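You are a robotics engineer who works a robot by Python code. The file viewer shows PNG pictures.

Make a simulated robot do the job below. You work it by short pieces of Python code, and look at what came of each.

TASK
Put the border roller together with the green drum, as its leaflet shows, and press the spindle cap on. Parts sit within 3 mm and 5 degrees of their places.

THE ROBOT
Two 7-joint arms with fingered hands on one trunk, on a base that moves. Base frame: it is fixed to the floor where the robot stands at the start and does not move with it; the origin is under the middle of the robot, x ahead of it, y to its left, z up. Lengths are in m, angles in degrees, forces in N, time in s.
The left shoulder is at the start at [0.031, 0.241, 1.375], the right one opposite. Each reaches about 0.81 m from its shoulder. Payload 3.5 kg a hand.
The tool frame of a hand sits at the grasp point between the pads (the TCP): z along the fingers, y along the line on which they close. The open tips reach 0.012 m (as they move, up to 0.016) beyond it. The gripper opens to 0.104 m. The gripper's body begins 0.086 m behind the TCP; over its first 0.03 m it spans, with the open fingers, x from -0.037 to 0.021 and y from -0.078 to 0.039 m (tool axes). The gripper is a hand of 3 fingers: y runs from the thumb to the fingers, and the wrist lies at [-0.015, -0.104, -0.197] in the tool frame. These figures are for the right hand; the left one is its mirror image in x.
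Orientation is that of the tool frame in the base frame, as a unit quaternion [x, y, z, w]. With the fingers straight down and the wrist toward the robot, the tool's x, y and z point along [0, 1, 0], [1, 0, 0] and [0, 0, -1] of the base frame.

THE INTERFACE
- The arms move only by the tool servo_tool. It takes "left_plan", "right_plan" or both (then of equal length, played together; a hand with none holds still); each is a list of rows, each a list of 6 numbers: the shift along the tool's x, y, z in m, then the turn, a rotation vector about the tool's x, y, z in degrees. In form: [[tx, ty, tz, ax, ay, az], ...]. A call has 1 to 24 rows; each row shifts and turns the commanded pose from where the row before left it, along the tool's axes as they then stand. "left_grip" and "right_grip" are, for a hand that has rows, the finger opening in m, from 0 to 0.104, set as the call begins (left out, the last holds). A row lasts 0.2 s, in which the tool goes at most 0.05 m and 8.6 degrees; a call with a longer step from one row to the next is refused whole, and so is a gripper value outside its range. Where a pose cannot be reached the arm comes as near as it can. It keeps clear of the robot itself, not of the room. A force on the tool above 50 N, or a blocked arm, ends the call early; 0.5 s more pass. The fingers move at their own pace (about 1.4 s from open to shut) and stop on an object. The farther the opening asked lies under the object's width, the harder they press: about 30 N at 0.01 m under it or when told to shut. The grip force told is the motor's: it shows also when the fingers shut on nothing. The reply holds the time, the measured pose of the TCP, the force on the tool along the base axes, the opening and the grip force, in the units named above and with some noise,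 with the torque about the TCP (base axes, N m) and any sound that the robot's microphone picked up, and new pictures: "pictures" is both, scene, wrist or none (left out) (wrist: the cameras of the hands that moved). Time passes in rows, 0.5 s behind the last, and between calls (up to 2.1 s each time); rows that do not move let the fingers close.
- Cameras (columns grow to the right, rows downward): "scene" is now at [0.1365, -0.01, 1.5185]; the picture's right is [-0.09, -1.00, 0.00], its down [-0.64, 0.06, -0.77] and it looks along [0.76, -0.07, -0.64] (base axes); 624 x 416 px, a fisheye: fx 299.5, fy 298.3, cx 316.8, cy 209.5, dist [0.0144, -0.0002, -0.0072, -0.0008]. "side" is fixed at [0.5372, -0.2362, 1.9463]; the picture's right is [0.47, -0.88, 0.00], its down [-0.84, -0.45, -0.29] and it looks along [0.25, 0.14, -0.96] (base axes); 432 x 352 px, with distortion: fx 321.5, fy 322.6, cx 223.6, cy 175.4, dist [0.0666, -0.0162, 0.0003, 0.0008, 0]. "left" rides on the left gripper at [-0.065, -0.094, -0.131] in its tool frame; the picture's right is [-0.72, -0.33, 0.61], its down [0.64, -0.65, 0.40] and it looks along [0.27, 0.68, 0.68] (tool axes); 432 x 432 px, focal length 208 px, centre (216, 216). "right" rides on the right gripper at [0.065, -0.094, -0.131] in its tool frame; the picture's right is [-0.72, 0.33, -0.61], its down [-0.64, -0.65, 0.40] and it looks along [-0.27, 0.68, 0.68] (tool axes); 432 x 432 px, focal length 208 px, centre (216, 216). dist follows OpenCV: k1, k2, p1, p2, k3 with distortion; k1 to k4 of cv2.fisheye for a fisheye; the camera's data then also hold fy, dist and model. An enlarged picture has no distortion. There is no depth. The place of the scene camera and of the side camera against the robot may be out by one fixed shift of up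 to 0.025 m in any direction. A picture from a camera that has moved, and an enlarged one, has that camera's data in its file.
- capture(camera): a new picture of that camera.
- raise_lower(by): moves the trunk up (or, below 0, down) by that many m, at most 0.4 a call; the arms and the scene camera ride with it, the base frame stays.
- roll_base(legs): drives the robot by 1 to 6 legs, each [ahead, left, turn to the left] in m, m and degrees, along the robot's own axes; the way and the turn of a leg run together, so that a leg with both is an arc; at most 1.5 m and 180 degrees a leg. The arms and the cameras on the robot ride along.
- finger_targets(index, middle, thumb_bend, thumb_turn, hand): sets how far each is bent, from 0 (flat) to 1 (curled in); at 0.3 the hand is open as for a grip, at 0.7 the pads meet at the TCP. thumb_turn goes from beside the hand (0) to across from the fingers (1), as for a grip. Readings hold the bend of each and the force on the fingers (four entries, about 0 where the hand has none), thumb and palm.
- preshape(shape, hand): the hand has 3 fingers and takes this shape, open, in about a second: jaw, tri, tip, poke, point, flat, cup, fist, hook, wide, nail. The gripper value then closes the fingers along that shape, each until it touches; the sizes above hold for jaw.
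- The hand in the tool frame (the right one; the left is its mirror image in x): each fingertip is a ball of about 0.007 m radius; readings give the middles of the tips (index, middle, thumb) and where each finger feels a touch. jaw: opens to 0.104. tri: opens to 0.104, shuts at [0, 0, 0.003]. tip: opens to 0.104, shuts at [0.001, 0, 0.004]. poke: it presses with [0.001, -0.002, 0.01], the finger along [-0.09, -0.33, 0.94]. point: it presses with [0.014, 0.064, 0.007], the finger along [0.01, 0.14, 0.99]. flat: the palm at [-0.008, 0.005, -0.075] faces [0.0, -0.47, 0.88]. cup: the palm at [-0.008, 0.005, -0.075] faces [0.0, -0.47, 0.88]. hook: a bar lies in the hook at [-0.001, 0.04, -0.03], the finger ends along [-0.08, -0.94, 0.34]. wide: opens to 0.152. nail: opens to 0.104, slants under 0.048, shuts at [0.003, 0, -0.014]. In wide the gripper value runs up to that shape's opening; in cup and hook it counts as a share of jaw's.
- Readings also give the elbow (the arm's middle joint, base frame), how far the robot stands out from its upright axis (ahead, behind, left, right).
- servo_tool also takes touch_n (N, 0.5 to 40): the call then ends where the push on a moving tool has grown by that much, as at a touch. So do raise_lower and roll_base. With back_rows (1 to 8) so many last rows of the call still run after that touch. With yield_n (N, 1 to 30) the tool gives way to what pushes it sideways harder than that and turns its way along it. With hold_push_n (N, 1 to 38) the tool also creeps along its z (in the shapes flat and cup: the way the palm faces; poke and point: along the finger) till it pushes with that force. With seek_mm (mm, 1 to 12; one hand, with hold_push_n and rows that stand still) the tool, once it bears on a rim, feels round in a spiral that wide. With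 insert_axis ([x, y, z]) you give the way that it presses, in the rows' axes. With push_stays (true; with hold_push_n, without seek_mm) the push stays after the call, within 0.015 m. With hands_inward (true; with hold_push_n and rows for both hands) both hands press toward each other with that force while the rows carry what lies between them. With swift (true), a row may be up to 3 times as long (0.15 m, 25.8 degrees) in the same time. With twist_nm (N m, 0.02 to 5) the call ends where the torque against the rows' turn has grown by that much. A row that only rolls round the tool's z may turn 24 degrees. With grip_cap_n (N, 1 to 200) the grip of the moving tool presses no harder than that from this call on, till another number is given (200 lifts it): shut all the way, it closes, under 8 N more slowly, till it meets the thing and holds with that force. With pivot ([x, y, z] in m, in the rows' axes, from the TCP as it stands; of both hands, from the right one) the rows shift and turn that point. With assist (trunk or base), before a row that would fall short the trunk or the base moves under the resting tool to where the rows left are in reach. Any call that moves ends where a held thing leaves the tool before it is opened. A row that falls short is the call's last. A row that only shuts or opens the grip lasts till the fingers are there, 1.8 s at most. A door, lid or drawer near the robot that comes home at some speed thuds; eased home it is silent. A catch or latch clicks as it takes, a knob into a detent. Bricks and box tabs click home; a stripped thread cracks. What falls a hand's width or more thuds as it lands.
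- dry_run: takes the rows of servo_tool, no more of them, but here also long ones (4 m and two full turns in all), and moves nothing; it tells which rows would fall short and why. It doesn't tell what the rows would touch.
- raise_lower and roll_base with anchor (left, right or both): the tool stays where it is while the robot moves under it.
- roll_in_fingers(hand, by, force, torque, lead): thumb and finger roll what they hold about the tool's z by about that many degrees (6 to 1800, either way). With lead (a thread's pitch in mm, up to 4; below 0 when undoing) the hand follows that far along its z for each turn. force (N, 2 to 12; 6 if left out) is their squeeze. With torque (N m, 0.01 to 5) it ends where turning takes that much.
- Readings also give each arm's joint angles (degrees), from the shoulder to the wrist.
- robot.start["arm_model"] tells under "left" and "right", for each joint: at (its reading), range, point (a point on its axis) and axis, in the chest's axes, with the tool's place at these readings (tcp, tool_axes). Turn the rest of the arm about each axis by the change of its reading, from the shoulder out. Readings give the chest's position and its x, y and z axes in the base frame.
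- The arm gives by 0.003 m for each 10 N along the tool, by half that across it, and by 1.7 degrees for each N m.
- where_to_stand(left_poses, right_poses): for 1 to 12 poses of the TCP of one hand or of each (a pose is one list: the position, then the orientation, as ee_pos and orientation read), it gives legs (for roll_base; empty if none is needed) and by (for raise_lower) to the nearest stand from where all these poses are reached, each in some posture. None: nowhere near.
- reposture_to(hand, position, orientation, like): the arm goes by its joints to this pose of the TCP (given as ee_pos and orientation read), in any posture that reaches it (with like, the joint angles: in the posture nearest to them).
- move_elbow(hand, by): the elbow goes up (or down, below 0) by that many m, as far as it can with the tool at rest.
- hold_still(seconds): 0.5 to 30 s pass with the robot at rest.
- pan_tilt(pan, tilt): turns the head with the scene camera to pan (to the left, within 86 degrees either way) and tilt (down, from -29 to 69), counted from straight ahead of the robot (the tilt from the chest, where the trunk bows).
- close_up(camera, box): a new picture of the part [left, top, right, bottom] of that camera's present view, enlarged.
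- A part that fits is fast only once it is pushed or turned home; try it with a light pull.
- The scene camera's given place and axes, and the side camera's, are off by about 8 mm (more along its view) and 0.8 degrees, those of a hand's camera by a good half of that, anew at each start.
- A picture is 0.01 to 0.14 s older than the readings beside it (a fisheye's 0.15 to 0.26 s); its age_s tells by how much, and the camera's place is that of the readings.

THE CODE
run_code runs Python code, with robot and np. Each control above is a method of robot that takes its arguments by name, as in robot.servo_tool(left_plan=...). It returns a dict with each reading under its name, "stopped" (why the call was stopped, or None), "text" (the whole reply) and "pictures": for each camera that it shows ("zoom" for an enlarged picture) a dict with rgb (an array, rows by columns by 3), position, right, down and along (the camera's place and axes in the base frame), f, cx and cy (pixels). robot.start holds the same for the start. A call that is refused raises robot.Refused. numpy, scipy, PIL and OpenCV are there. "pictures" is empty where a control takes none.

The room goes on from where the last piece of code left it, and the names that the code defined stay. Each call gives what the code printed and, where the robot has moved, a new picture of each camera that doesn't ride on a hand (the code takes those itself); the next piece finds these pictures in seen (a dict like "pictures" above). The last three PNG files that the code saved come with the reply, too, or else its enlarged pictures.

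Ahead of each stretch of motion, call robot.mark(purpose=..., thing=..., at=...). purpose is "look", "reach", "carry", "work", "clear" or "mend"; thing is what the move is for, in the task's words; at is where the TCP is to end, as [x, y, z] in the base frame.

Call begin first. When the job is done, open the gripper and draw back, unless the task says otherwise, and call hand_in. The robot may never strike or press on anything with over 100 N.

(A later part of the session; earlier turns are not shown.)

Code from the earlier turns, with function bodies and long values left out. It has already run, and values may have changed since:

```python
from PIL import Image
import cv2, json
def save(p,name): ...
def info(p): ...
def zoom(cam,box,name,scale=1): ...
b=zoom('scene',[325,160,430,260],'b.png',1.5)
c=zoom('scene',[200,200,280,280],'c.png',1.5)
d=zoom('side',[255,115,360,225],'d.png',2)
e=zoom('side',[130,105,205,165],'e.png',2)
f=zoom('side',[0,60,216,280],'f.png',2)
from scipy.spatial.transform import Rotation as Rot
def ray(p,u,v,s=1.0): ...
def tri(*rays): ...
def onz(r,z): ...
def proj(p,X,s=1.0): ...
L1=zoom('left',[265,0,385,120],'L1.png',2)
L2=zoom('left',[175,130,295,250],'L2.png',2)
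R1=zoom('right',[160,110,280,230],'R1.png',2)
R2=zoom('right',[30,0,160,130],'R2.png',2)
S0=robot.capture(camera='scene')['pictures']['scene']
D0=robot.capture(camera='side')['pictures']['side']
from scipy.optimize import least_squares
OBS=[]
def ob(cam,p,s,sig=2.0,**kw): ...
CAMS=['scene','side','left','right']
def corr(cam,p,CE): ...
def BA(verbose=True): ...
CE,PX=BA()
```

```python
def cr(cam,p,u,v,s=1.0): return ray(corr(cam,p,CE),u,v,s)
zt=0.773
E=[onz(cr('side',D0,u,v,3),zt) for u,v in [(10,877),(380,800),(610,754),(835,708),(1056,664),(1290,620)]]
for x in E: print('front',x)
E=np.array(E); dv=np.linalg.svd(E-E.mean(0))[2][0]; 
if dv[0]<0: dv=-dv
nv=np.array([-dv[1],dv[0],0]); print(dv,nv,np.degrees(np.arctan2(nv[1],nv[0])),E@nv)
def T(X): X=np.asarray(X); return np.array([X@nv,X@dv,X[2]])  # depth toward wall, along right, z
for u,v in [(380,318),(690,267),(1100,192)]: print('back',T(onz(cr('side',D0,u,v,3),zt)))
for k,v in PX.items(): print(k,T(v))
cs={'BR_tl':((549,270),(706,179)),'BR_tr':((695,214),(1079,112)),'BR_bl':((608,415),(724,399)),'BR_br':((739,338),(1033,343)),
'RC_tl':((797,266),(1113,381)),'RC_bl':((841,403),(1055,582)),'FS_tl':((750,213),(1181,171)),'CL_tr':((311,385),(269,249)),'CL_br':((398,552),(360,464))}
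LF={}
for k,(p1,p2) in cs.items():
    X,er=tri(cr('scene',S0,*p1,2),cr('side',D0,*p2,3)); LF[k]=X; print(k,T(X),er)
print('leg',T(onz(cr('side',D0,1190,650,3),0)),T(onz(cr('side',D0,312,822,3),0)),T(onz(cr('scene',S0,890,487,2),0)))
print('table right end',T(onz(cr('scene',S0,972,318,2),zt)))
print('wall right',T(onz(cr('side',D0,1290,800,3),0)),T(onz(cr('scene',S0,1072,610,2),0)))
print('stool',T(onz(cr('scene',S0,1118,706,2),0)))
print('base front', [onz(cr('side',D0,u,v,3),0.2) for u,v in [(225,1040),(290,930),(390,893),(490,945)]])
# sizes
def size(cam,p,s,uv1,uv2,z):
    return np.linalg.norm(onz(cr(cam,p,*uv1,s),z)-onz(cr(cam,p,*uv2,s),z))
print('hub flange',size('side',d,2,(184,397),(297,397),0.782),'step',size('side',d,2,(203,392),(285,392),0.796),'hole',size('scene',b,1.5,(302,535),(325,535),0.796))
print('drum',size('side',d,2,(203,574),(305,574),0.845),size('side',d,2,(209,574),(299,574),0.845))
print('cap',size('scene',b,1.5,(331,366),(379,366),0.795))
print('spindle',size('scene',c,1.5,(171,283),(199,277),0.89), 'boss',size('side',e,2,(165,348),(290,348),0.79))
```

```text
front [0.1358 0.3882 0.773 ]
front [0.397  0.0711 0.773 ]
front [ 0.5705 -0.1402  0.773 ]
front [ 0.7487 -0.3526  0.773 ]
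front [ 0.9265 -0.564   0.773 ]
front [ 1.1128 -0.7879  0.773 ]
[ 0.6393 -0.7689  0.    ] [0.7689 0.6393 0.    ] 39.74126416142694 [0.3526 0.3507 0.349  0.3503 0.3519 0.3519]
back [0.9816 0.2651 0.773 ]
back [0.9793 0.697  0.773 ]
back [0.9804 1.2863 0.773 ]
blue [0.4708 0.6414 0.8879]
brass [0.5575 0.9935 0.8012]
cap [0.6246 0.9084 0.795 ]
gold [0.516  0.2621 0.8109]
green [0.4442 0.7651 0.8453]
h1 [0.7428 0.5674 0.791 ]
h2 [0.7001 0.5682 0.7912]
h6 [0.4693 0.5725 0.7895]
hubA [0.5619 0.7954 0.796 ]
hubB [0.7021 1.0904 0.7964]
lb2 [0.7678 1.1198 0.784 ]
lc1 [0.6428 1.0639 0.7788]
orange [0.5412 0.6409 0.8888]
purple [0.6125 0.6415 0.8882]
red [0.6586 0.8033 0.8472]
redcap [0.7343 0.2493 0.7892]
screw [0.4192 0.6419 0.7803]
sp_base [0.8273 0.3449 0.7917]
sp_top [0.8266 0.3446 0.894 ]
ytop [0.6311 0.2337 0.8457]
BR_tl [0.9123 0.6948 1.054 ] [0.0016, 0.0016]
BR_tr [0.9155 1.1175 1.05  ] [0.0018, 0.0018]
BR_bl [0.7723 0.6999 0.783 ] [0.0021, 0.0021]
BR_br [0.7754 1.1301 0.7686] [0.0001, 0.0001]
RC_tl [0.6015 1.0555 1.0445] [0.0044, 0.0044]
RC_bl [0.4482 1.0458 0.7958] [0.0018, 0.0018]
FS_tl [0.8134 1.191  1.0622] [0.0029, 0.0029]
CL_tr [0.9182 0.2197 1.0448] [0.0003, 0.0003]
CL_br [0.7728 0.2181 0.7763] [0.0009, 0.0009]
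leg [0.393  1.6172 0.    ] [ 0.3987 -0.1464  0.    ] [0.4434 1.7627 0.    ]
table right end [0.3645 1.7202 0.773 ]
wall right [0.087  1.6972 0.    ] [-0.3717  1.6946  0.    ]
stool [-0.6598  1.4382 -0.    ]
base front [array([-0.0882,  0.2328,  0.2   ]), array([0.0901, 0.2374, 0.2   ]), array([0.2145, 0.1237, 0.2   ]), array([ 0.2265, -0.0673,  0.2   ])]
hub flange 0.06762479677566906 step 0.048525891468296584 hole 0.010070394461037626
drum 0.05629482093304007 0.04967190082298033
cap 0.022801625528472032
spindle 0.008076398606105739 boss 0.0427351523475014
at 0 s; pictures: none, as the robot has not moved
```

```python
def W(n,d,z): return n*nv+d*dv+np.array([0,0,z])
TH=np.degrees(np.arctan2(nv[1],nv[0]))
def Rdown(yaw):  # yaw: direction of tool y in base frame (deg)
    a=np.radians(yaw); y=np.array([np.cos(a),np.sin(a),0]); z=np.array([0,0,-1.]); return np.stack([np.cross(y,z),y,z],1)
def pose(p,Rm): return [float(x) for x in p]+[float(x) for x in Rot.from_matrix(Rm).as_quat()]
sp=PX['sp_top']
def wts(l=None,r=None):
    kw={}
    if l: kw['left_poses']=l
    if r: kw['right_poses']=r
    x=robot.where_to_stand(**kw); print(x['text']); return x
x=wts([pose([sp[0],sp[1],0.82],Rdown(TH)),pose([sp[0],sp[1],0.95],Rdown(TH))])
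print({k:v for k,v in x.items() if k not in('text',)})
x=wts(None,[pose([sp[0],sp[1],0.82],Rdown(TH)),pose([sp[0],sp[1],0.95],Rdown(TH))])
Ls=[pose([sp[0],sp[1],0.82],Rdown(TH+20)),pose([sp[0],sp[1],0.95],Rdown(TH+20)),pose(PX['hubB'],Rdown(TH-60)),pose(PX['cap'],Rdown(TH-40)),pose(PX['green'],Rdown(TH-40))]
x=wts(Ls)
x=wts(Ls,[pose(PX['hubA'],Rdown(TH))])
x=wts(Ls[:2],[pose(PX['hubB'],Rdown(TH-60))])
```

```text
legs: [[0.225, 0.0, 0.0]]
by: -0.3
{'stopped': None, 'legs': [[0.225, 0.0, 0.0]], 'by': -0.3, 'pictures': {}}
legs: [[0.15, 0.075, 0.0], [0.0, 0.0, 60.0]]
by: -0.2
legs: [[0.6, -0.45, 0.0], [0.0, 0.0, -30.0]]
by: -0.1
legs: None
by: None
legs: [[0.525, -0.225, 0.0], [0.0, 0.0, 30.0]]
by: -0.2
at 0 s; pictures: scene, side
```

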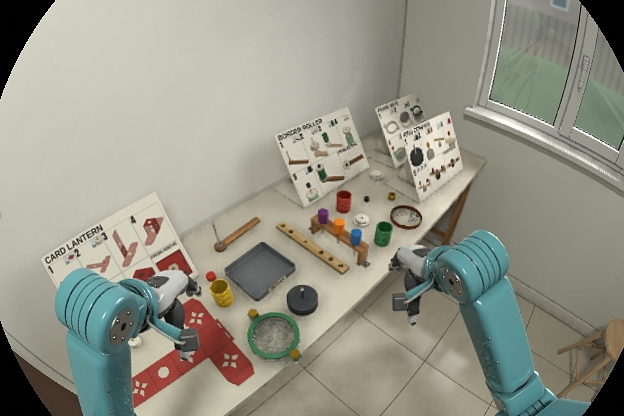

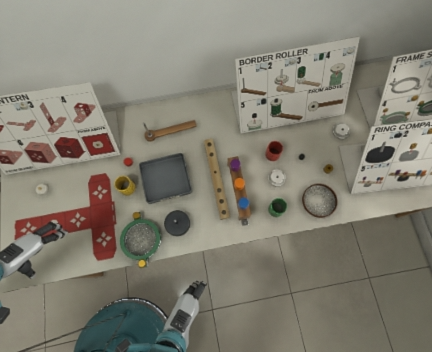

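```python
AM=robot.start['arm_model']
def fk(h,q,full=False):
    m=AM[h]; Rm=np.eye(3); t=np.zeros(3); P=[]
    for i in range(7):
        a=np.array(m['axis'][i]);a=a/np.linalg.norm(a);p=np.array(m['point'][i])
        P.append(Rm@p+t)
        Ri=Rot.from_rotvec(a*np.radians(q[i]-m['at'][i])).as_matrix()
        t=Rm@(p-Ri@p)+t; Rm=Rm@Ri
    pos=Rm@np.array(m['tcp'])+t; Rt=Rm@np.array(m['tool_axes']).T
    return (pos,Rt,np.array(P)) if full else (pos,Rt)
def chest(x,y,hd,z,pitch=1.83,fx=0.0095):
    Rh=Rot.from_euler('z',hd,degrees=True).as_matrix()
    return np.array([x,y,z])+Rh@[fx,0,0], Rh@Rot.from_euler('y',pitch,degrees=True).as_matrix()
def ik(h,p,Rm,ch,q0=None,wreg=0.0004):
    cp,cR=ch; pl=cR.T@(np.array(p)-cp); Rl=cR.T@Rm
    m=AM[h]; lo,hi=np.array(m['range']).T; mid=(lo+hi)/2; half=(hi-lo)/2
    q0=np.clip(np.array(m['at'] if q0 is None else q0,float),lo+1,hi-1)
    def res(q):
        a,B=fk(h,q)
        return np.concatenate([(a-pl),0.2*Rot.from_matrix(B@Rl.T).as_rotvec(),wreg*((q-mid)/half)**3,wreg*0.01*(q-q0)])
    s=least_squares(res,q0,bounds=(lo,hi),max_nfev=60,xtol=1e-5,ftol=1e-6)
    return s.x,np.linalg.norm(s.fun[:6]),np.minimum(s.x-lo,hi-s.x).min()
for h in ['left','right']:
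    a,B,P=fk(h,AM[h]['at'],True); print(h,np.linalg.norm(P[3]-P[1]),np.linalg.norm(P[5]-P[3]),B.T@(P[5]-a),B.T@(P[6]-a))
    a,B,P=fk(h,[0]*7,True); print(P,a,B)
def mosaic(ps,name,scale=1,cols=None):
    ims=[Image.fromarray(np.asarray(p['rgb']).astype(np.uint8)) for p in ps]
    ims=[im.resize((int(im.width*scale),int(im.height*scale)),Image.LANCZOS) for im in ims]
    cols=cols or len(ims); w=max(i.width for i in ims); hh=max(i.height for i in ims)
    M=Image.new('RGB',(w*cols,hh*((len(ims)+cols-1)//cols)))
    for i,im in enumerate(ims): M.paste(im,((i%cols)*w,(i//cols)*hh))
    M.save(name)
def zat(cam,X,half,full=None):
    p=full or robot.capture(camera=cam)['pictures'][cam]
    u,v=proj(corr(cam,p,CE),X)[0]; H,Wd=np.asarray(p['rgb']).shape[:2]
    u=min(max(u,half),Wd-half); v=min(max(v,half),H-half)
    return robot.close_up(camera=cam,box=[int(round(u-half)),int(round(v-half)),int(round(u+half)),int(round(v+half))])['pictures']['zoom']
zs=[zat('scene',PX[k],16,S0) for k in ['hubA','hubB','cap']]
mosaic(zs,'m.png',0.75)
print([ (z['f'],np.asarray(z['rgb']).shape) for z in zs])
```

```text
left 0.30298207867793103 0.2798712918468059 [ 0.0151 -0.1044 -0.1972] [ 0.0151 -0.0713 -0.1534]
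[[ 0.02    0.1735  0.    ]
 [ 0.02    0.2405  0.    ]
 [ 0.02    0.2405 -0.0905]
 [ 0.0487  0.2404 -0.3016]
 [ 0.0199  0.2405 -0.3907]
 [ 0.0199  0.2404 -0.58  ]
 [ 0.02    0.2404 -0.635 ]] [-0.0154  0.2253 -0.8004] [[-0.0001  0.7986 -0.6019]
 [ 1.      0.     -0.0001]
 [-0.0001 -0.6019 -0.7986]]
right 0.3029818641437141 0.27992415044079355 [-0.015  -0.1044 -0.1973] [-0.0151 -0.0713 -0.1533]
[[ 0.02   -0.1735  0.    ]
 [ 0.02   -0.2405  0.    ]
 [ 0.02   -0.2405 -0.0905]
 [ 0.0487 -0.2404 -0.3016]
 [ 0.02   -0.2405 -0.3908]
 [ 0.02   -0.2405 -0.5801]
 [ 0.02   -0.2405 -0.6351]] [-0.0154 -0.2254 -0.8005] [[-0.      0.7986 -0.6019]
 [ 1.      0.     -0.    ]
 [ 0.     -0.6019 -0.7986]]
[(2327.8, (624, 624, 3)), (2327.8, (624, 624, 3)), (2327.8, (624, 624, 3))]
at 0 s; pictures: m.png
```

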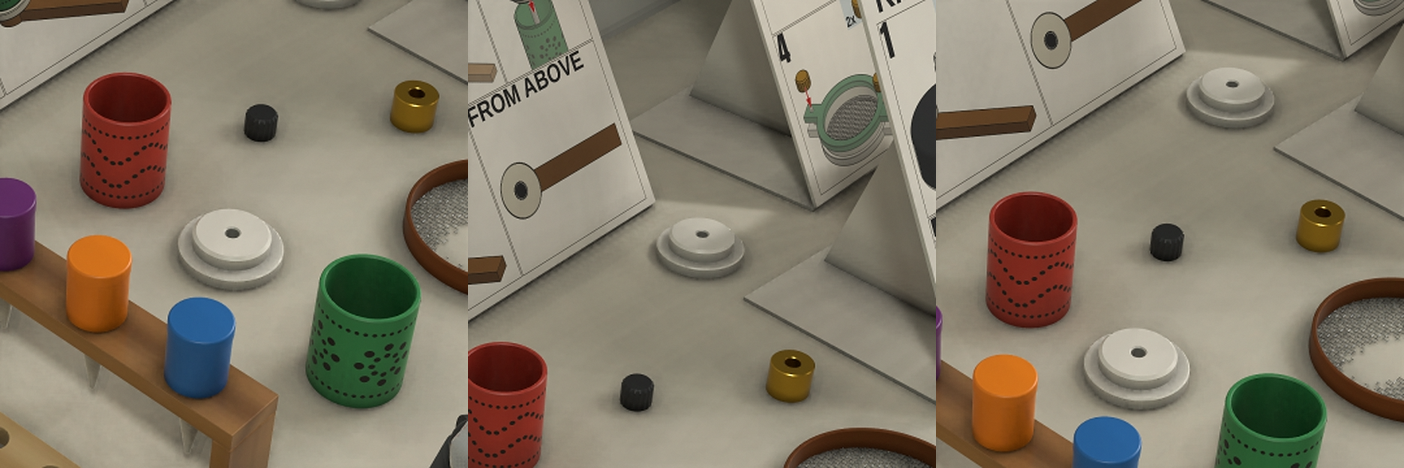

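```python
def wristd(h,p,Rm,ch):
    cp,cR=ch; s=cp+cR@[0.02,0.2405*(1 if h=='left' else -1),0]
    w=np.array(p)+Rm@[0.015*(1 if h=='left' else -1),-0.1044,-0.1972]
    return np.linalg.norm(w-s)
def bestyaw(h,p,ch,yaws):
    ds=[wristd(h,p,Rdown(y),ch) for y in yaws]; i=int(np.argmin(ds)); return yaws[i],ds[i]
out=[]
for n0 in [0.10,0.13,0.16]:
  for cz in [1.25,1.2,1.15]:
    best=None
    for d0 in np.arange(0.5,1.0,0.02):
      for hd in range(-30,50,5):
        B=W(n0,d0,0); ch=chest(B[0],B[1],hd,cz)
        r1=bestyaw('left',[sp[0],sp[1],0.80],ch,np.arange(-20,110,10))
        r2=bestyaw('left',PX['hubB']-[0,0,0.0],ch,np.arange(TH-100,TH-60,10))
        r3=bestyaw('right',PX['hubA'],ch,np.arange(-20,110,10))
        m=max(r1[1],r2[1],r3[1])
        if best is None or m<best[0]: best=(round(m,3),round(d0,2),hd,np.round(r1,3),np.round(r2,3),np.round(r3,3))
    print(n0,cz,best)
zz=zoom('side',[50,270,200,352],'a.png',2)
```

```text
0.1 1.25 (np.float64(0.588), np.float64(0.78), -5, array([80.   ,  0.562]), array([-30.259,   0.588]), array([50.   ,  0.588]))
0.1 1.2 (np.float64(0.568), np.float64(0.78), -5, array([80.   ,  0.542]), array([-30.259,   0.568]), array([50.   ,  0.568]))
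0.1 1.15 (np.float64(0.552), np.float64(0.78), -5, array([80.   ,  0.525]), array([-30.259,   0.552]), array([50.   ,  0.552]))
0.13 1.25 (np.float64(0.564), np.float64(0.82), 0, array([80.  ,  0.56]), array([-30.259,   0.563]), array([50.   ,  0.564]))
0.13 1.2 (np.float64(0.543), np.float64(0.82), 0, array([80.   ,  0.539]), array([-30.259,   0.542]), array([50.   ,  0.543]))
0.13 1.15 (np.float64(0.526), np.float64(0.82), 0, array([80.   ,  0.522]), array([-30.259,   0.525]), array([50.   ,  0.526]))
0.16 1.25 (np.float64(0.543), np.float64(0.8), -5, array([80.   ,  0.525]), array([-30.259,   0.537]), array([50.   ,  0.543]))
0.16 1.2 (np.float64(0.521), np.float64(0.8), -5, array([80.   ,  0.503]), array([-30.259,   0.515]), array([50.   ,  0.521]))
0.16 1.15 (np.float64(0.504), np.float64(0.82), 0, array([80.   ,  0.498]), array([-30.259,   0.504]), array([50. ,  0.5]))
at 0 s; pictures: a.png
```

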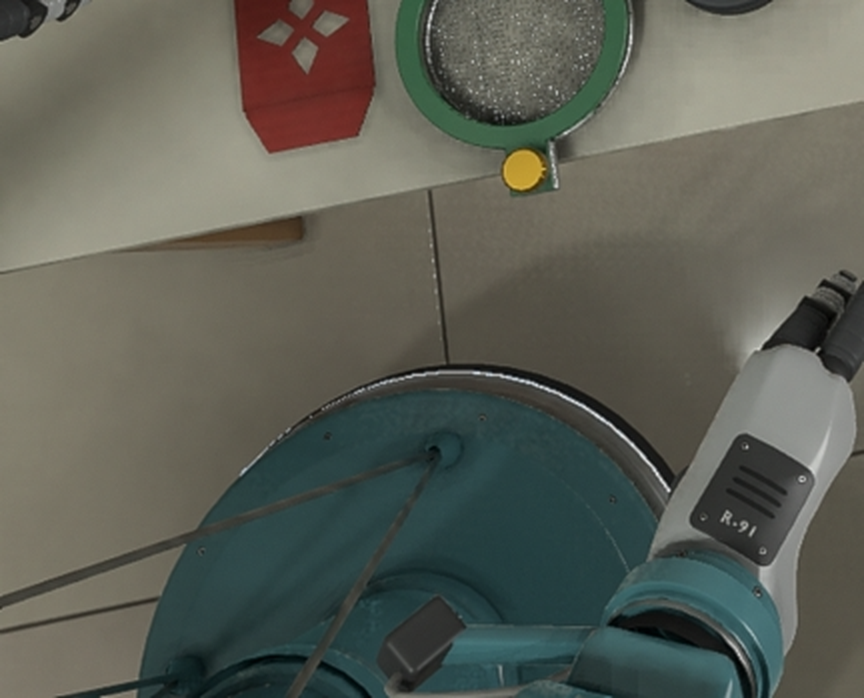

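```python
for n in [0.7,0.8,0.9,1.0,1.1,1.2,1.35]:
    x=robot.where_to_stand(left_poses=[pose(W(n,0.55,0.85),Rdown(TH))],right_poses=[pose(W(n,0.95,0.85),Rdown(TH))])
    if x['legs'] is None: print(n,None); continue
    p=np.zeros(3);hd=0
    for a_,l_,t_ in x['legs']:
        p+=Rot.from_euler('z',hd,degrees=True).apply([a_,l_,0]); hd+=t_
    print(n,x['legs'],x['by'],T(p),hd)
```

```text
0.7 [[0.525, -0.225, 0.0], [0.0, 0.0, 15.0]] -0.2 [0.2598 0.5087 0.    ] 15.0
0.8 [[0.525, -0.225, 0.0], [0.0, 0.0, 30.0]] -0.2 [0.2598 0.5087 0.    ] 30.0
0.9 [[0.675, -0.45, 0.0], [0.0, 0.0, 30.0]] -0.2 [0.2313 0.7776 0.    ] 30.0
1.0 None
1.1 None
1.2 None
1.35 None
at 0 s; pictures: scene, side
```

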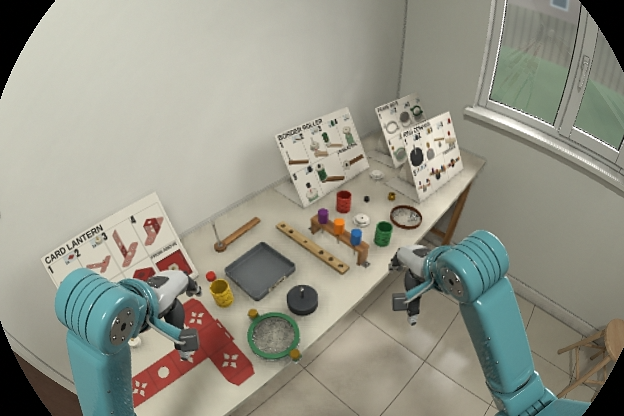

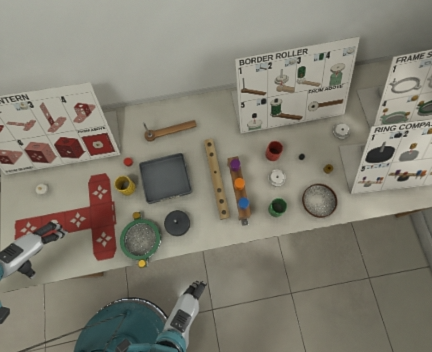

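```python
import time
def elbow(h,q,ch):
    return ch[0]+ch[1]@fk(h,q,True)[2][3]
def scan(h,p,ch,yaws):
    o=[]
    for y in yaws:
        q,er,mg=ik(h,p,Rdown(y),ch,q0=[30,25,0,80,0,-60,0])
        o.append((y,er,mg,q,wristd(h,p,Rdown(y),ch),T(elbow(h,q,ch))))
    return o
def show(nm,o):
    print(nm,' '.join(f"{y:.0f}:{'X' if er>0.002 else f'{mg:.0f}'}/{wd:.2f}/{el[2]:.2f}" for y,er,mg,q,wd,el in o))
t0=time.time()
for n0,d0,hd,cz in [(0.2,0.78,10,1.25),(0.2,0.76,10,1.22),(0.2,0.76,0,1.27)]:
    B=W(n0,d0,0); ch=chest(B[0],B[1],hd,cz); print('stand',n0,d0,hd,cz,B)
    show('sp_lo',scan('left',[sp[0],sp[1],0.81],ch,range(20,121,20)))
    show('sp_hi',scan('left',[sp[0],sp[1],0.99],ch,range(20,121,20)))
    show('hubB',scan('left',PX['hubB'],ch,range(-60,1,15)))
    show('drum',scan('left',PX['green'],ch,range(-90,91,30)))
    show('cap',scan('left',PX['cap'],ch,range(-60,61,30)))
    show('hubA R',scan('right',PX['hubA'],ch,range(0,101,20)))
    print(time.time()-t0)
```

```text
stand 0.2 0.78 10 1.25 [ 0.6525 -0.4719  0.    ]
sp_lo 20:50/0.54/1.04 40:57/0.52/1.02 60:54/0.50/1.00 80:50/0.50/1.00 100:42/0.51/1.00 120:35/0.53/1.01
sp_hi 20:28/0.49/1.08 40:29/0.46/1.06 60:25/0.44/1.04 80:20/0.44/1.04 100:18/0.45/1.03 120:20/0.47/1.06
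hubB -60:X/0.62/1.12 -45:X/0.60/1.12 -30:11/0.58/1.11 -15:14/0.57/1.08 0:11/0.57/1.08
drum -90:13/0.29/1.01 -60:5/0.26/1.02 -30:0/0.23/1.02 0:X/0.23/1.00 30:4/0.25/0.99 60:12/0.29/0.98 90:5/0.33/0.98
cap -60:41/0.46/0.99 -30:40/0.43/0.97 0:33/0.41/0.96 30:23/0.43/0.95 60:15/0.46/0.97
hubA R 0:0/0.52/1.00 20:6/0.49/0.98 40:11/0.48/0.97 60:15/0.47/0.97 80:19/0.48/0.99 100:17/0.50/1.01
6.2584919929504395
stand 0.2 0.76 10 1.22 [ 0.6397 -0.4565  0.    ]
sp_lo 20:47/0.52/1.00 40:51/0.49/0.98 60:48/0.48/0.97 80:43/0.48/0.96 100:36/0.49/0.97 120:30/0.51/0.98
sp_hi 20:25/0.47/1.06 40:25/0.45/1.04 60:20/0.43/1.02 80:14/0.43/1.02 100:17/0.44/1.02 120:18/0.47/1.04
hubB -60:X/0.62/1.10 -45:X/0.60/1.10 -30:8/0.58/1.10 -15:11/0.58/1.07 0:8/0.58/1.07
drum -90:10/0.28/0.98 -60:1/0.24/0.98 -30:X/0.22/0.99 0:X/0.22/0.96 30:2/0.24/0.95 60:11/0.28/0.95 90:1/0.32/0.96
cap -60:40/0.46/0.96 -30:39/0.42/0.95 0:30/0.41/0.93 30:21/0.42/0.93 60:13/0.46/0.95
hubA R 0:1/0.49/0.96 20:8/0.47/0.95 40:13/0.45/0.94 60:19/0.45/0.95 80:23/0.46/0.97 100:22/0.48/0.99
12.448448896408081
stand 0.2 0.76 0 1.27 [ 0.6397 -0.4565  0.    ]
sp_lo 20:50/0.53/1.04 40:54/0.51/1.02 60:50/0.49/1.01 80:47/0.49/1.00 100:44/0.49/1.01 120:36/0.52/1.02
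sp_hi 20:26/0.47/1.07 40:27/0.44/1.05 60:24/0.42/1.04 80:20/0.42/1.03 100:21/0.43/1.04 120:21/0.45/1.06
hubB -60:X/0.60/1.13 -45:16/0.58/1.11 -30:23/0.57/1.08 -15:22/0.56/1.07 0:20/0.56/1.07
drum -90:12/0.29/1.05 -60:5/0.26/1.07 -30:1/0.24/1.06 0:2/0.25/1.03 30:7/0.27/1.01 60:14/0.30/1.01 90:5/0.33/1.01
cap -60:46/0.45/1.00 -30:44/0.42/0.99 0:37/0.41/0.97 30:25/0.42/0.97 60:17/0.46/0.98
hubA R 0:X/0.54/1.04 20:2/0.51/1.01 40:7/0.50/1.00 60:11/0.50/1.01 80:11/0.51/1.02 100:9/0.54/1.05
19.606050968170166
at 0 s; pictures: none, as the robot has not moved
```

```python
from scipy.spatial.transform import Slerp
ps=[robot.capture(camera='left') for i in range(4)]
print(ps[0].keys()); print([p['pictures']['left']['position'] for p in ps])
B=W(0.17,0.88,0); print(B); ch=chest(B[0],B[1],0,1.276)
show('hubB',scan('left',PX['hubB'],ch,range(-70,-29,10)))
for y in [-60,-50]:
    q,er,mg=ik('left',PX['hubB'],Rdown(y),ch,q0=[30,25,0,80,0,-60,0]); print(q,er,T(elbow('left',q,ch)))
ch=chest(B[0],B[1],0,1.376)
show('hubB hi',scan('left',PX['hubB']+[0,0,0.32],ch,range(-70,-29,10)))
B=W(0.17,0.68,0); ch=chest(B[0],B[1],0,1.276)
show('sp_lo',scan('left',[sp[0],sp[1],0.81],ch,range(0,101,20)))
show('sp_hi',scan('left',[sp[0],sp[1],0.99],ch,range(0,101,20)))
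show('drum',scan('left',PX['green'],ch,range(-90,61,15)))
show('cap',scan('left',PX['cap'],ch,range(-60,61,30)))
show('hubA R',scan('right',PX['hubA'],ch,range(0,101,20)))
```

```text
dict_keys(['stopped', 'text', 'taken', 'pictures'])
[array([0.2809, 0.1049, 1.2426]), array([0.2809, 0.1049, 1.2426]), array([0.2809, 0.1049, 1.2426]), array([0.2809, 0.1049, 1.2426])]
[ 0.6933 -0.568   0.    ]
hubB -70:30/0.57/1.08 -60:32/0.55/1.05 -50:34/0.54/1.04 -40:35/0.53/1.03 -30:35/0.52/1.02
[ 38.7004   9.172  -12.2751  47.8858  48.4822 -65.4362 -66.6254] 4.290561410374454e-06 [0.5284 0.8106 1.0532]
[ 34.3818  10.9411 -15.4122  56.1098  45.7187 -60.8224 -52.046 ] 2.6756793341400512e-06 [0.5193 0.793  1.0394]
hubB hi -70:24/0.50/1.22 -60:26/0.48/1.20 -50:28/0.46/1.19 -40:29/0.45/1.19 -30:29/0.44/1.18
sp_lo 0:46/0.55/1.06 20:53/0.52/1.03 40:53/0.50/1.02 60:47/0.49/1.01 80:46/0.49/1.01 100:41/0.50/1.01
sp_hi 0:26/0.49/1.09 20:29/0.45/1.07 40:28/0.43/1.05 60:23/0.41/1.04 80:18/0.42/1.03 100:21/0.43/1.04
drum -90:25/0.34/1.01 -75:20/0.32/1.01 -60:16/0.31/1.02 -45:13/0.29/1.01 -30:11/0.29/1.00 -15:11/0.29/0.99 0:12/0.29/0.99 15:15/0.30/0.99 30:19/0.32/0.99 45:17/0.34/0.99 60:12/0.36/0.99
cap -60:34/0.51/1.02 -30:34/0.48/1.00 0:31/0.47/1.00 30:21/0.49/1.00 60:17/0.53/1.03
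hubA R 0:1/0.54/1.03 20:7/0.52/1.02 40:13/0.51/1.02 60:15/0.52/1.03 80:14/0.53/1.05 100:7/0.56/1.07
at 0 s; pictures: none, as the robot has not moved
```

```python
ST=dict(robot.start)
LOG=[]
def upd(r):
    global ST
    for k,v in r.items():
        if k not in('pictures',): ST[k]=v
    LOG.append({k:v for k,v in r.items() if k!='pictures'})
    return r
def cur(h): return np.array(ST[h+'_ee_pos'],float),Rot.from_quat(ST[h+'_orientation']).as_matrix()
def curchest(): return np.array(ST['chest position']),np.array(ST['chest axes']).T
robot.mark(purpose='reach',thing='lower end disc of the border roller',at=[float(x) for x in PX['hubB']])
r=upd(robot.roll_base(legs=[[0.69,-0.566,0]]))
print(r['text'])
```

```text
t: 4.8
left_ee_pos: [1.0571, -0.3924, 1.1122]
left_orientation: [0.704, 0.711, 0.0, 0.0]
left_ft_force: [-0.4, 0.2, 0.1]
left_torque: [-0.02, 0.0, 0.01]
left_width: 0.1036
left_gripper_force: 0.0
left_shape: jaw
left_bend: [0.3, 0.3, 0.3, 0.97]
left_finger forces: [0.1, 0.0, 0.0, 0.0, 0.1, 0.1]
left_fingertips: [[-0.0073, 0.0578, 0.0027], [0.0103, 0.0593, 0.0036], [0.0006, -0.0594, 0.0022]]
left_joint angles: [15.4, 11.5, -20.2, 140.1, 2.1, -114.2, 23.9]
left_elbow: [0.8095, -0.272, 1.0904]
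right_ee_pos: [1.1113, -0.7612, 1.0719]
right_orientation: [0.703, 0.711, 0.001, 0.0]
right_ft_force: [-0.6, -0.1, -0.1]
right_torque: [-0.02, -0.02, 0.01]
right_width: 0.1036
right_gripper_force: 0.1
right_shape: jaw
right_bend: [0.3, 0.3, 0.3, 0.97]
right_finger forces: [0.0, 0.1, 0.0, 0.0, 0.0, 0.1]
right_fingertips: [[0.0061, 0.0576, 0.0037], [-0.0104, 0.0587, 0.0035], [0.0004, -0.0587, 0.0018]]
right_joint angles: [15.2, 17.7, -16.5, 127.8, 9.0, -99.7, 23.9]
right_elbow: [0.8124, -0.8844, 1.0988]
trunk travel left (down, up): [-0.47, 0.284]
robot x, y, heading: [0.6871, -0.5622, 0.4]
stands out: [0.499, 0.24, 0.354, 0.388]
chest position: [0.6971, -0.5637, 1.3744]
chest axes: [[0.9995, 0.0094, -0.0313], [-0.0094, 1.0, -0.0005], [0.0313, 0.0008, 0.9995]]
head pan, tilt: [-5.1, 40.1]
at 5 s; pictures: scene, side
```

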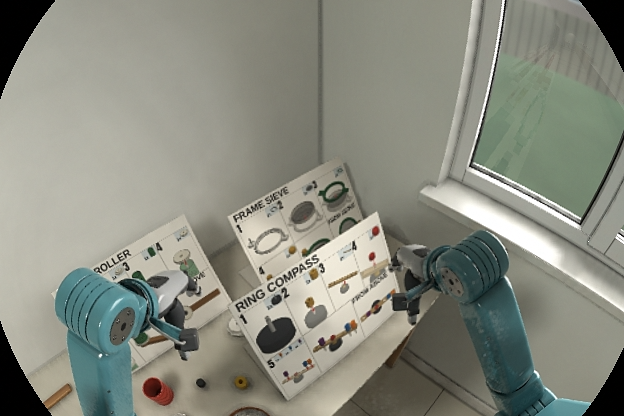

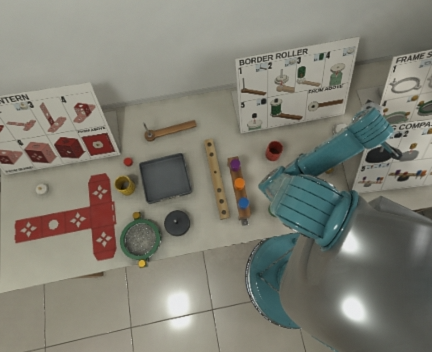

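```python
def cap(cam): return robot.capture(camera=cam)['pictures'][cam]
def mark_img(p,name,pts=None,scale=1,cam=None,polys=None):
    im=np.asarray(p['rgb']).astype(np.uint8)
    im=cv2.resize(im,None,fx=scale,fy=scale,interpolation=cv2.INTER_LANCZOS4)
    q=corr(cam,p,CE) if cam else p
    for k,X in (pts or {}).items():
        if (np.array(X)-q['position'])@q['along']<=0: continue
        u,v=proj(q,X,scale)[0]
        if 0<=u<im.shape[1] and 0<=v<im.shape[0]:
            cv2.drawMarker(im,(int(round(u)),int(round(v))),(255,0,255),cv2.MARKER_CROSS,7,1)
    for P in (polys or []):
        uv=proj(q,P,scale)
        for u,v in uv:
            if 0<=u<im.shape[1] and 0<=v<im.shape[0]: cv2.circle(im,(int(round(u)),int(round(v))),1,(255,0,255),-1)
    Image.fromarray(im).save(name)
S1=cap('scene'); Lc=cap('left')
s1=robot.close_up(camera='scene',box=[135,295,265,415])['pictures']['zoom']
mark_img(s1,'a.png',PX,1.5,'scene')
mark_img(Lc,'b.png',PX,2,'left')
s2=robot.close_up(camera='side',box=[120,100,200,170])['pictures']['zoom']
mark_img(s2,'c.png',PX,2,'side')
print(s2['position'],e['position'])
```

```text
[ 0.5372 -0.2362  1.9463] [ 0.5372 -0.2362  1.9463]
at 5 s; pictures: a.png, b.png, c.png
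```

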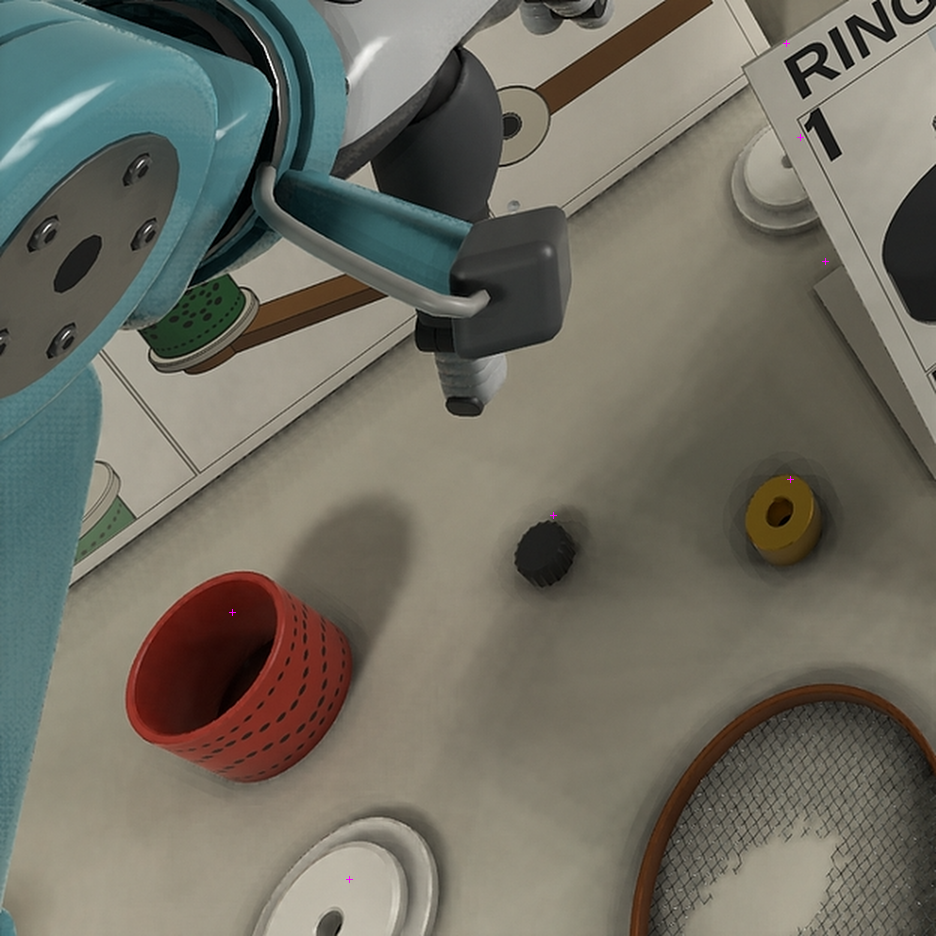

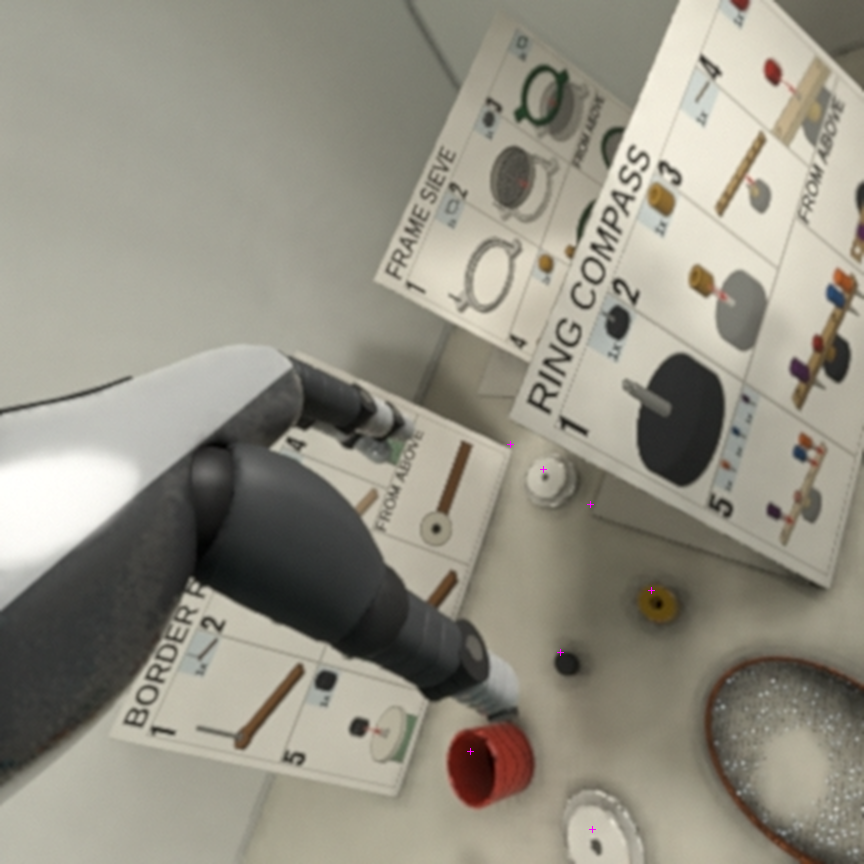

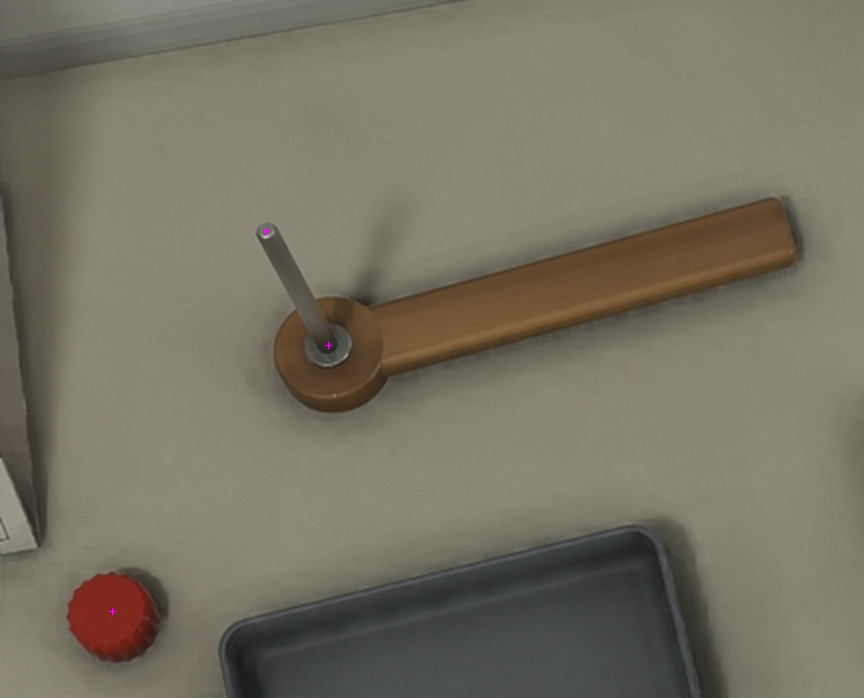

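```python
l1=zoom('left',[240,195,350,305],'a.png',2)
l2=zoom('left',[215,310,335,430],'b.png',2)
s3=zoom('scene',[205,290,275,360],'c.png',1.5)
```

```text
at 5 s; pictures: a.png, b.png, c.png
```

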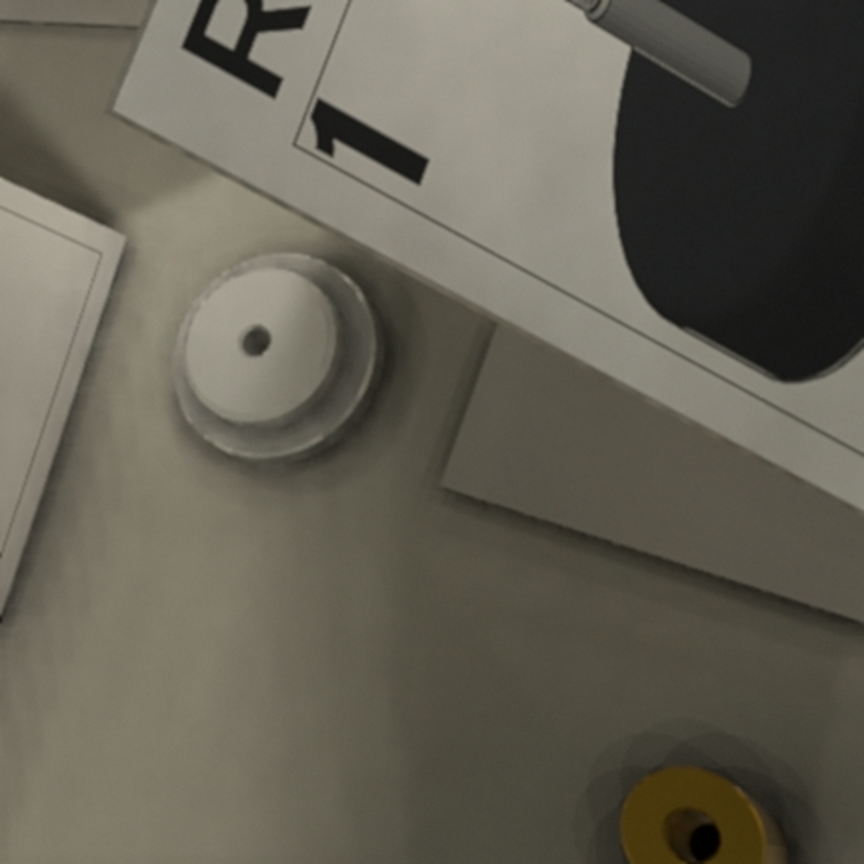

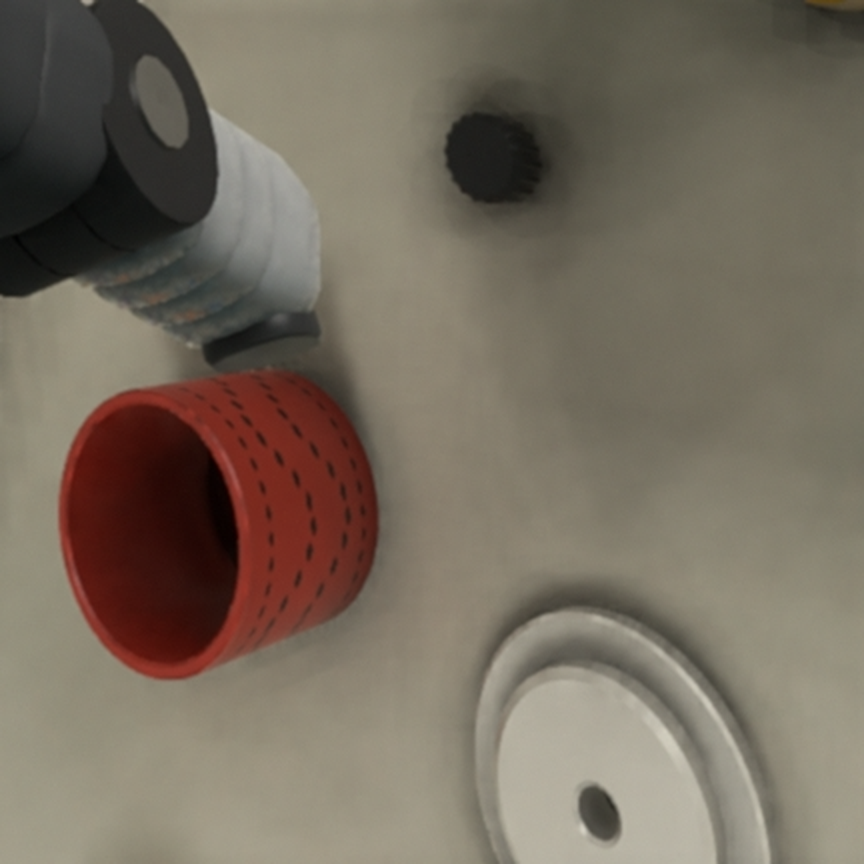

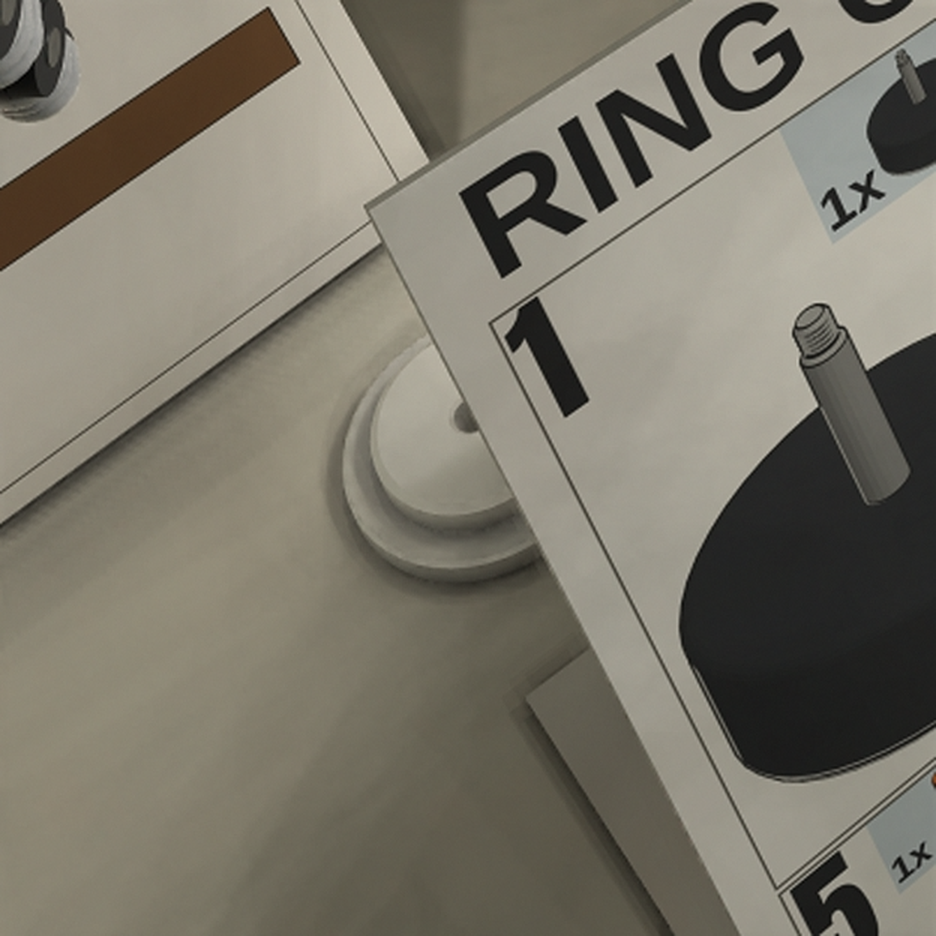

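```python
ob('left',l1,2,hubB=(257,341),lb2=(126,237),lc1=(442,486),brass=(691,831),rctl=(113,108))
ob('left',l2,2,cap=(484,156),hubA=(599,813))
ob('scene',s3,1.5,hubB=(467,416),lc1=(525,699),rctl=(368,208))
ob('scene',s1,1.5,cap=(543,546),brass=(780,511),hubA=(330,923))
ob('scene',s1,1.5,sig=3,red=(204,657))
ob('left',Lc,2,sig=1.5,rcbl=(829,588),fstl=(374,280),brbl=(397,795),brtl=(110,738))
ob('side',D0,3,sig=2.5,rctl=(1113,381),rcbl=(1055,582),fstl=(1181,171),brbl=(724,399),brtl=(706,179))
ob('scene',S0,2,sig=1.5,rcbl=(841,403),fstl=(750,213),brbl=(608,415),brtl=(549,270))
def ncoord(p,u,v,s):
    o,dd=ray(p,u,v,s); c_=np.array([dd@p['right'],dd@p['down'],dd@p['along']]); return c_/np.linalg.norm(c_)
def BA(verbose=True,show=None,obs=None):
    global SHOT
    obs=obs or OBS
    names=sorted({o[5] for o in obs})
    keys=[(o[0],)+tuple(np.round(o[1]['position'],5)) for o in obs]; shots=sorted(set(keys))
    si=np.array([shots.index(k) for k in keys]); ci=np.array([CAMS.index(o[0]) for o in obs]); pi=np.array([names.index(o[5]) for o in obs])
    Dm=np.array([ncoord(o[1],o[2],o[3],o[4]) for o in obs])
    Rm=np.array([np.stack([o[1]['right'],o[1]['down'],o[1]['along']],1) for o in obs]); Rm=Rot.from_matrix(Rm).as_matrix()
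    Pm=np.array([o[1]['position'] for o in obs]); sg=np.array([o[6]/(o[1]['f']*o[4]) for o in obs])*Dm[:,2]
    U=np.cross(Dm,[0,1,0]);U/=np.linalg.norm(U,axis=1)[:,None];V=np.cross(Dm,U)
    X0=[tri(*[ray(o[1],o[2],o[3],o[4]) for o in obs if o[5]==n])[0] for n in names]
    sig=np.concatenate([[np.radians(.5)]*3+[.004,.004,.008]]*2+[[np.radians(.3)]*3+[.0025,.0025,.004]]*2+[[.012]*3])
    ssig=np.concatenate([([np.radians(SN[0])]*3+[SN[1]]*3) if s[0]!='side' else [1e-5]*6 for s in shots]); ns=len(shots)*6
    def res(x):
        CE=x[:27];SE=x[27:27+ns].reshape(-1,6);X=x[27+ns:].reshape(-1,3)
        Cc=CE[:24].reshape(4,6)[ci]+SE[si]
        Rn=Rm@Rot.from_rotvec(Cc[:,:3]).as_matrix()
        Pn=Pm+np.einsum('nij,nj->ni',Rm,Cc[:,3:])+(ci<2)[:,None]*CE[24:27]
        c_=np.einsum('nji,nj->ni',Rn,X[pi]-Pn); c_/=np.linalg.norm(c_,axis=1)[:,None]
        r=np.stack([(c_*U).sum(1),(c_*V).sum(1)],1)/sg[:,None]
        return np.concatenate([r.ravel(),CE/sig,SE.ravel()/ssig])
    sol=least_squares(res,np.concatenate([np.zeros(27+ns),np.ravel(X0)]),loss='soft_l1',f_scale=2.5,x_scale=0.001)
    CE=sol.x[:27];X=dict(zip(names,sol.x[27+ns:].reshape(-1,3))); SHOT=dict(zip(shots,sol.x[27:27+ns].reshape(-1,6)))
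    sd=np.sqrt(np.diag(np.linalg.inv(sol.jac.T@sol.jac)))
    if verbose:
        for i,cn in enumerate(CAMS): print(cn,np.degrees(CE[i*6:i*6+3]),CE[i*6+3:i*6+6],'sd',np.degrees(sd[i*6:i*6+3]).round(2),sd[i*6+3:i*6+6])
        print('shift',CE[24:27])
        for i,n in enumerate(names):
            if show is None or n in show: print(n,X[n],sd[27+ns+3*i:30+ns+3*i],T(X[n]))
        r=sol.fun[:2*len(obs)].reshape(-1,2)
        print('rms',np.sqrt((r**2).mean()),'cost',sol.cost,[(obs[i][0],obs[i][5],r[i].round(1)) for i in range(len(obs)) if np.abs(r[i]).max()>2])
        print('shot rms',np.sqrt(((sol.x[27:27+ns]/ssig)**2).mean()))
    return CE,X
SN=[0.08,0.0007]
CE,PX=BA()
```

```text
scene [ 0.1287 -0.0282  0.9932] [ 0.0008  0.     -0.0016] sd [0.17 0.17 0.16] [0.0033 0.0035 0.0051]
side [-0.0132 -0.2154 -0.1609] [ 0.0001 -0.0005 -0.0012] sd [0.25 0.19 0.12] [0.0034 0.0036 0.0049]
left [0.0311 0.2074 0.3648] [ 0.0031 -0.0012  0.0011] sd [0.13 0.2  0.12] [0.0023 0.002  0.0029]
right [-0.1692 -0.05   -0.0254] [-0.0014 -0.0025 -0.0049] sd [0.18 0.15 0.17] [0.002  0.0022 0.003 ]
shift [-0.0001 -0.0054  0.0061]
blue [ 0.7654 -0.191   0.891 ] [0.003  0.0024 0.0029] [0.4665 0.6362 0.891 ]
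brass [ 1.0533 -0.4049  0.804 ] [0.0028 0.0026 0.0032] [0.551  0.9847 0.804 ]
brbl [ 1.0286 -0.046   0.7889] [0.0034 0.0034 0.0042] [0.7615 0.693  0.7889]
brtl [1.1404 0.0468 1.0484] [0.0032 0.0032 0.0037] [0.9068 0.6931 1.0484]
cap [ 1.0507 -0.298   0.7974] [0.0029 0.0027 0.0032] [0.6175 0.9009 0.7974]
fstl [ 1.3843 -0.3985  1.0495] [0.0061 0.0028 0.0044] [0.8097 1.1914 1.0495]
gold [0.5602 0.1267 0.8169] [0.0036 0.0025 0.0046] [0.5118 0.2607 0.8169]
green [ 0.8233 -0.302   0.8482] [0.003  0.0026 0.0031] [0.44   0.7585 0.8482]
h1 [0.9251 0.0369 0.796 ] [0.0043 0.0027 0.004 ] [0.735  0.5631 0.796 ]
h2 [0.8932 0.0094 0.7962] [0.0041 0.0027 0.004 ] [0.6928 0.5638 0.7962]
h6 [ 0.7206 -0.1392  0.794 ] [0.0033 0.0026 0.0033] [0.4651 0.5677 0.794 ]
hubA [ 0.9312 -0.2508  0.8   ] [0.0029 0.0026 0.0029] [0.5557 0.7882 0.8   ]
hubB [ 1.223  -0.3869  0.8002] [0.003  0.0027 0.0035] [0.6931 1.0794 0.8002]
lb2 [ 1.2937 -0.3689  0.7865] [0.0033 0.0028 0.0037] [0.7589 1.1108 0.7865]
lc1 [ 1.1612 -0.4041  0.7826] [0.0029 0.0027 0.0034] [0.6346 1.0531 0.7826]
orange [ 0.8186 -0.1463  0.892 ] [0.0033 0.0024 0.0031] [0.5359 0.6358 0.892 ]
purple [ 0.8731 -0.1018  0.8917] [0.0035 0.0025 0.0032] [0.6062 0.6365 0.8917]
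rcbl [ 1.0038 -0.5139  0.7974] [0.0031 0.0028 0.005 ] [0.4433 1.0369 0.7974]
rctl [ 1.1269 -0.4294  1.045 ] [0.0038 0.0024 0.0043] [0.592  1.0507 1.045 ]
red [ 1.0086 -0.1956  0.8514] [0.003  0.0026 0.0031] [0.6505 0.7952 0.8514]
redcap [0.7184 0.2735 0.7955] [0.0042 0.003  0.0049] [0.7272 0.249  0.7955]
screw [ 0.726  -0.2236  0.7848] [0.003  0.0026 0.0031] [0.4153 0.6361 0.7848]
sp_base [0.849  0.259  0.7979] [0.0032 0.0027 0.0036] [0.8184 0.3436 0.7979]
sp_top [0.8491 0.2589 0.8982] [0.0031 0.0025 0.0034] [0.8184 0.3438 0.8982]
ytop [0.6299 0.2205 0.8513] [0.0041 0.0027 0.0046] [0.6253 0.2332 0.8513]
rms 0.48783469043555805 cost 27.01117054646991 [('scene', 'fstl', array([-0.6, -2.5]))]
shot rms 0.24324687358035235
at 5 s; pictures: none, as the robot has not moved
```

```python
def circ(Cn,r,axis=(0,0,1),n=60):
    a=np.array(axis,float);a/=np.linalg.norm(a);u=np.cross(a,[1,0,0] if abs(a[0])<.9 else [0,1,0]);u/=np.linalg.norm(u);v=np.cross(a,u)
    t=np.linspace(0,2*np.pi,n,endpoint=False)[:,None]
    return np.array(Cn)+r*(np.cos(t)*u+np.sin(t)*v)
def corr2(cam,p):
    q=corr(cam,p,CE); k=(cam,)+tuple(np.round(p['position'],5))
    if k in SHOT:
        e_=SHOT[k]; Rm=np.stack([q['right'],q['down'],q['along']],1); Rn=Rm@Rot.from_rotvec(e_[:3]).as_matrix()
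        q['position']=q['position']+Rm@e_[3:]; q['right'],q['down'],q['along']=Rn.T
    return q
def crop_ov(cam,p,X,half,polys,out=460,raw=False):
    q=corr2(cam,p) if cam else p
    u,v=proj(q,X)[0]; s=out/(2*half)
    M=np.array([[s,0,out/2-s*u],[0,s,out/2-s*v]])
    im=cv2.warpAffine(np.asarray(p['rgb']).astype(np.uint8),M,(out,out),flags=cv2.INTER_CUBIC)
    cols=[(255,0,255),(0,255,255),(255,255,0),(0,255,0),(255,0,0),(0,0,255)]
    if not raw:
      for j,P in enumerate(polys):
        for uu,vv in proj(q,P):
            x_,y_=int(round(s*(uu-u)+out/2)),int(round(s*(vv-v)+out/2))
            if 0<=x_<out and 0<=y_<out: cv2.circle(im,(x_,y_),1,cols[j%6],-1)
    return {'rgb':im}
def hubpolys(top,ax=(0,0,1),rs=0.0243,rf=0.0330,hs=0.012,hf=0.008):
    ax=np.array(ax,float)
    return [circ(top,rs,ax),circ(top-ax*hs,rs,ax),circ(top-ax*hs,rf,ax),circ(top-ax*(hs+hf),rf,ax),circ(top,0.0045,ax,16)]
A_,B_=PX['hubA'],PX['hubB']
ims=[crop_ov('scene',b,A_,60,hubpolys(A_)),crop_ov('scene',b,B_,50,hubpolys(B_)),crop_ov('scene',s3,B_,100,hubpolys(B_)),
crop_ov('left',l1,B_,75,hubpolys(B_)),crop_ov('left',L1,B_,45,hubpolys(B_)),crop_ov('right',R1,A_,45,hubpolys(A_))]
mosaic(ims,'m.png',1,3)
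```

```text
at 5 s; pictures: m.png
```

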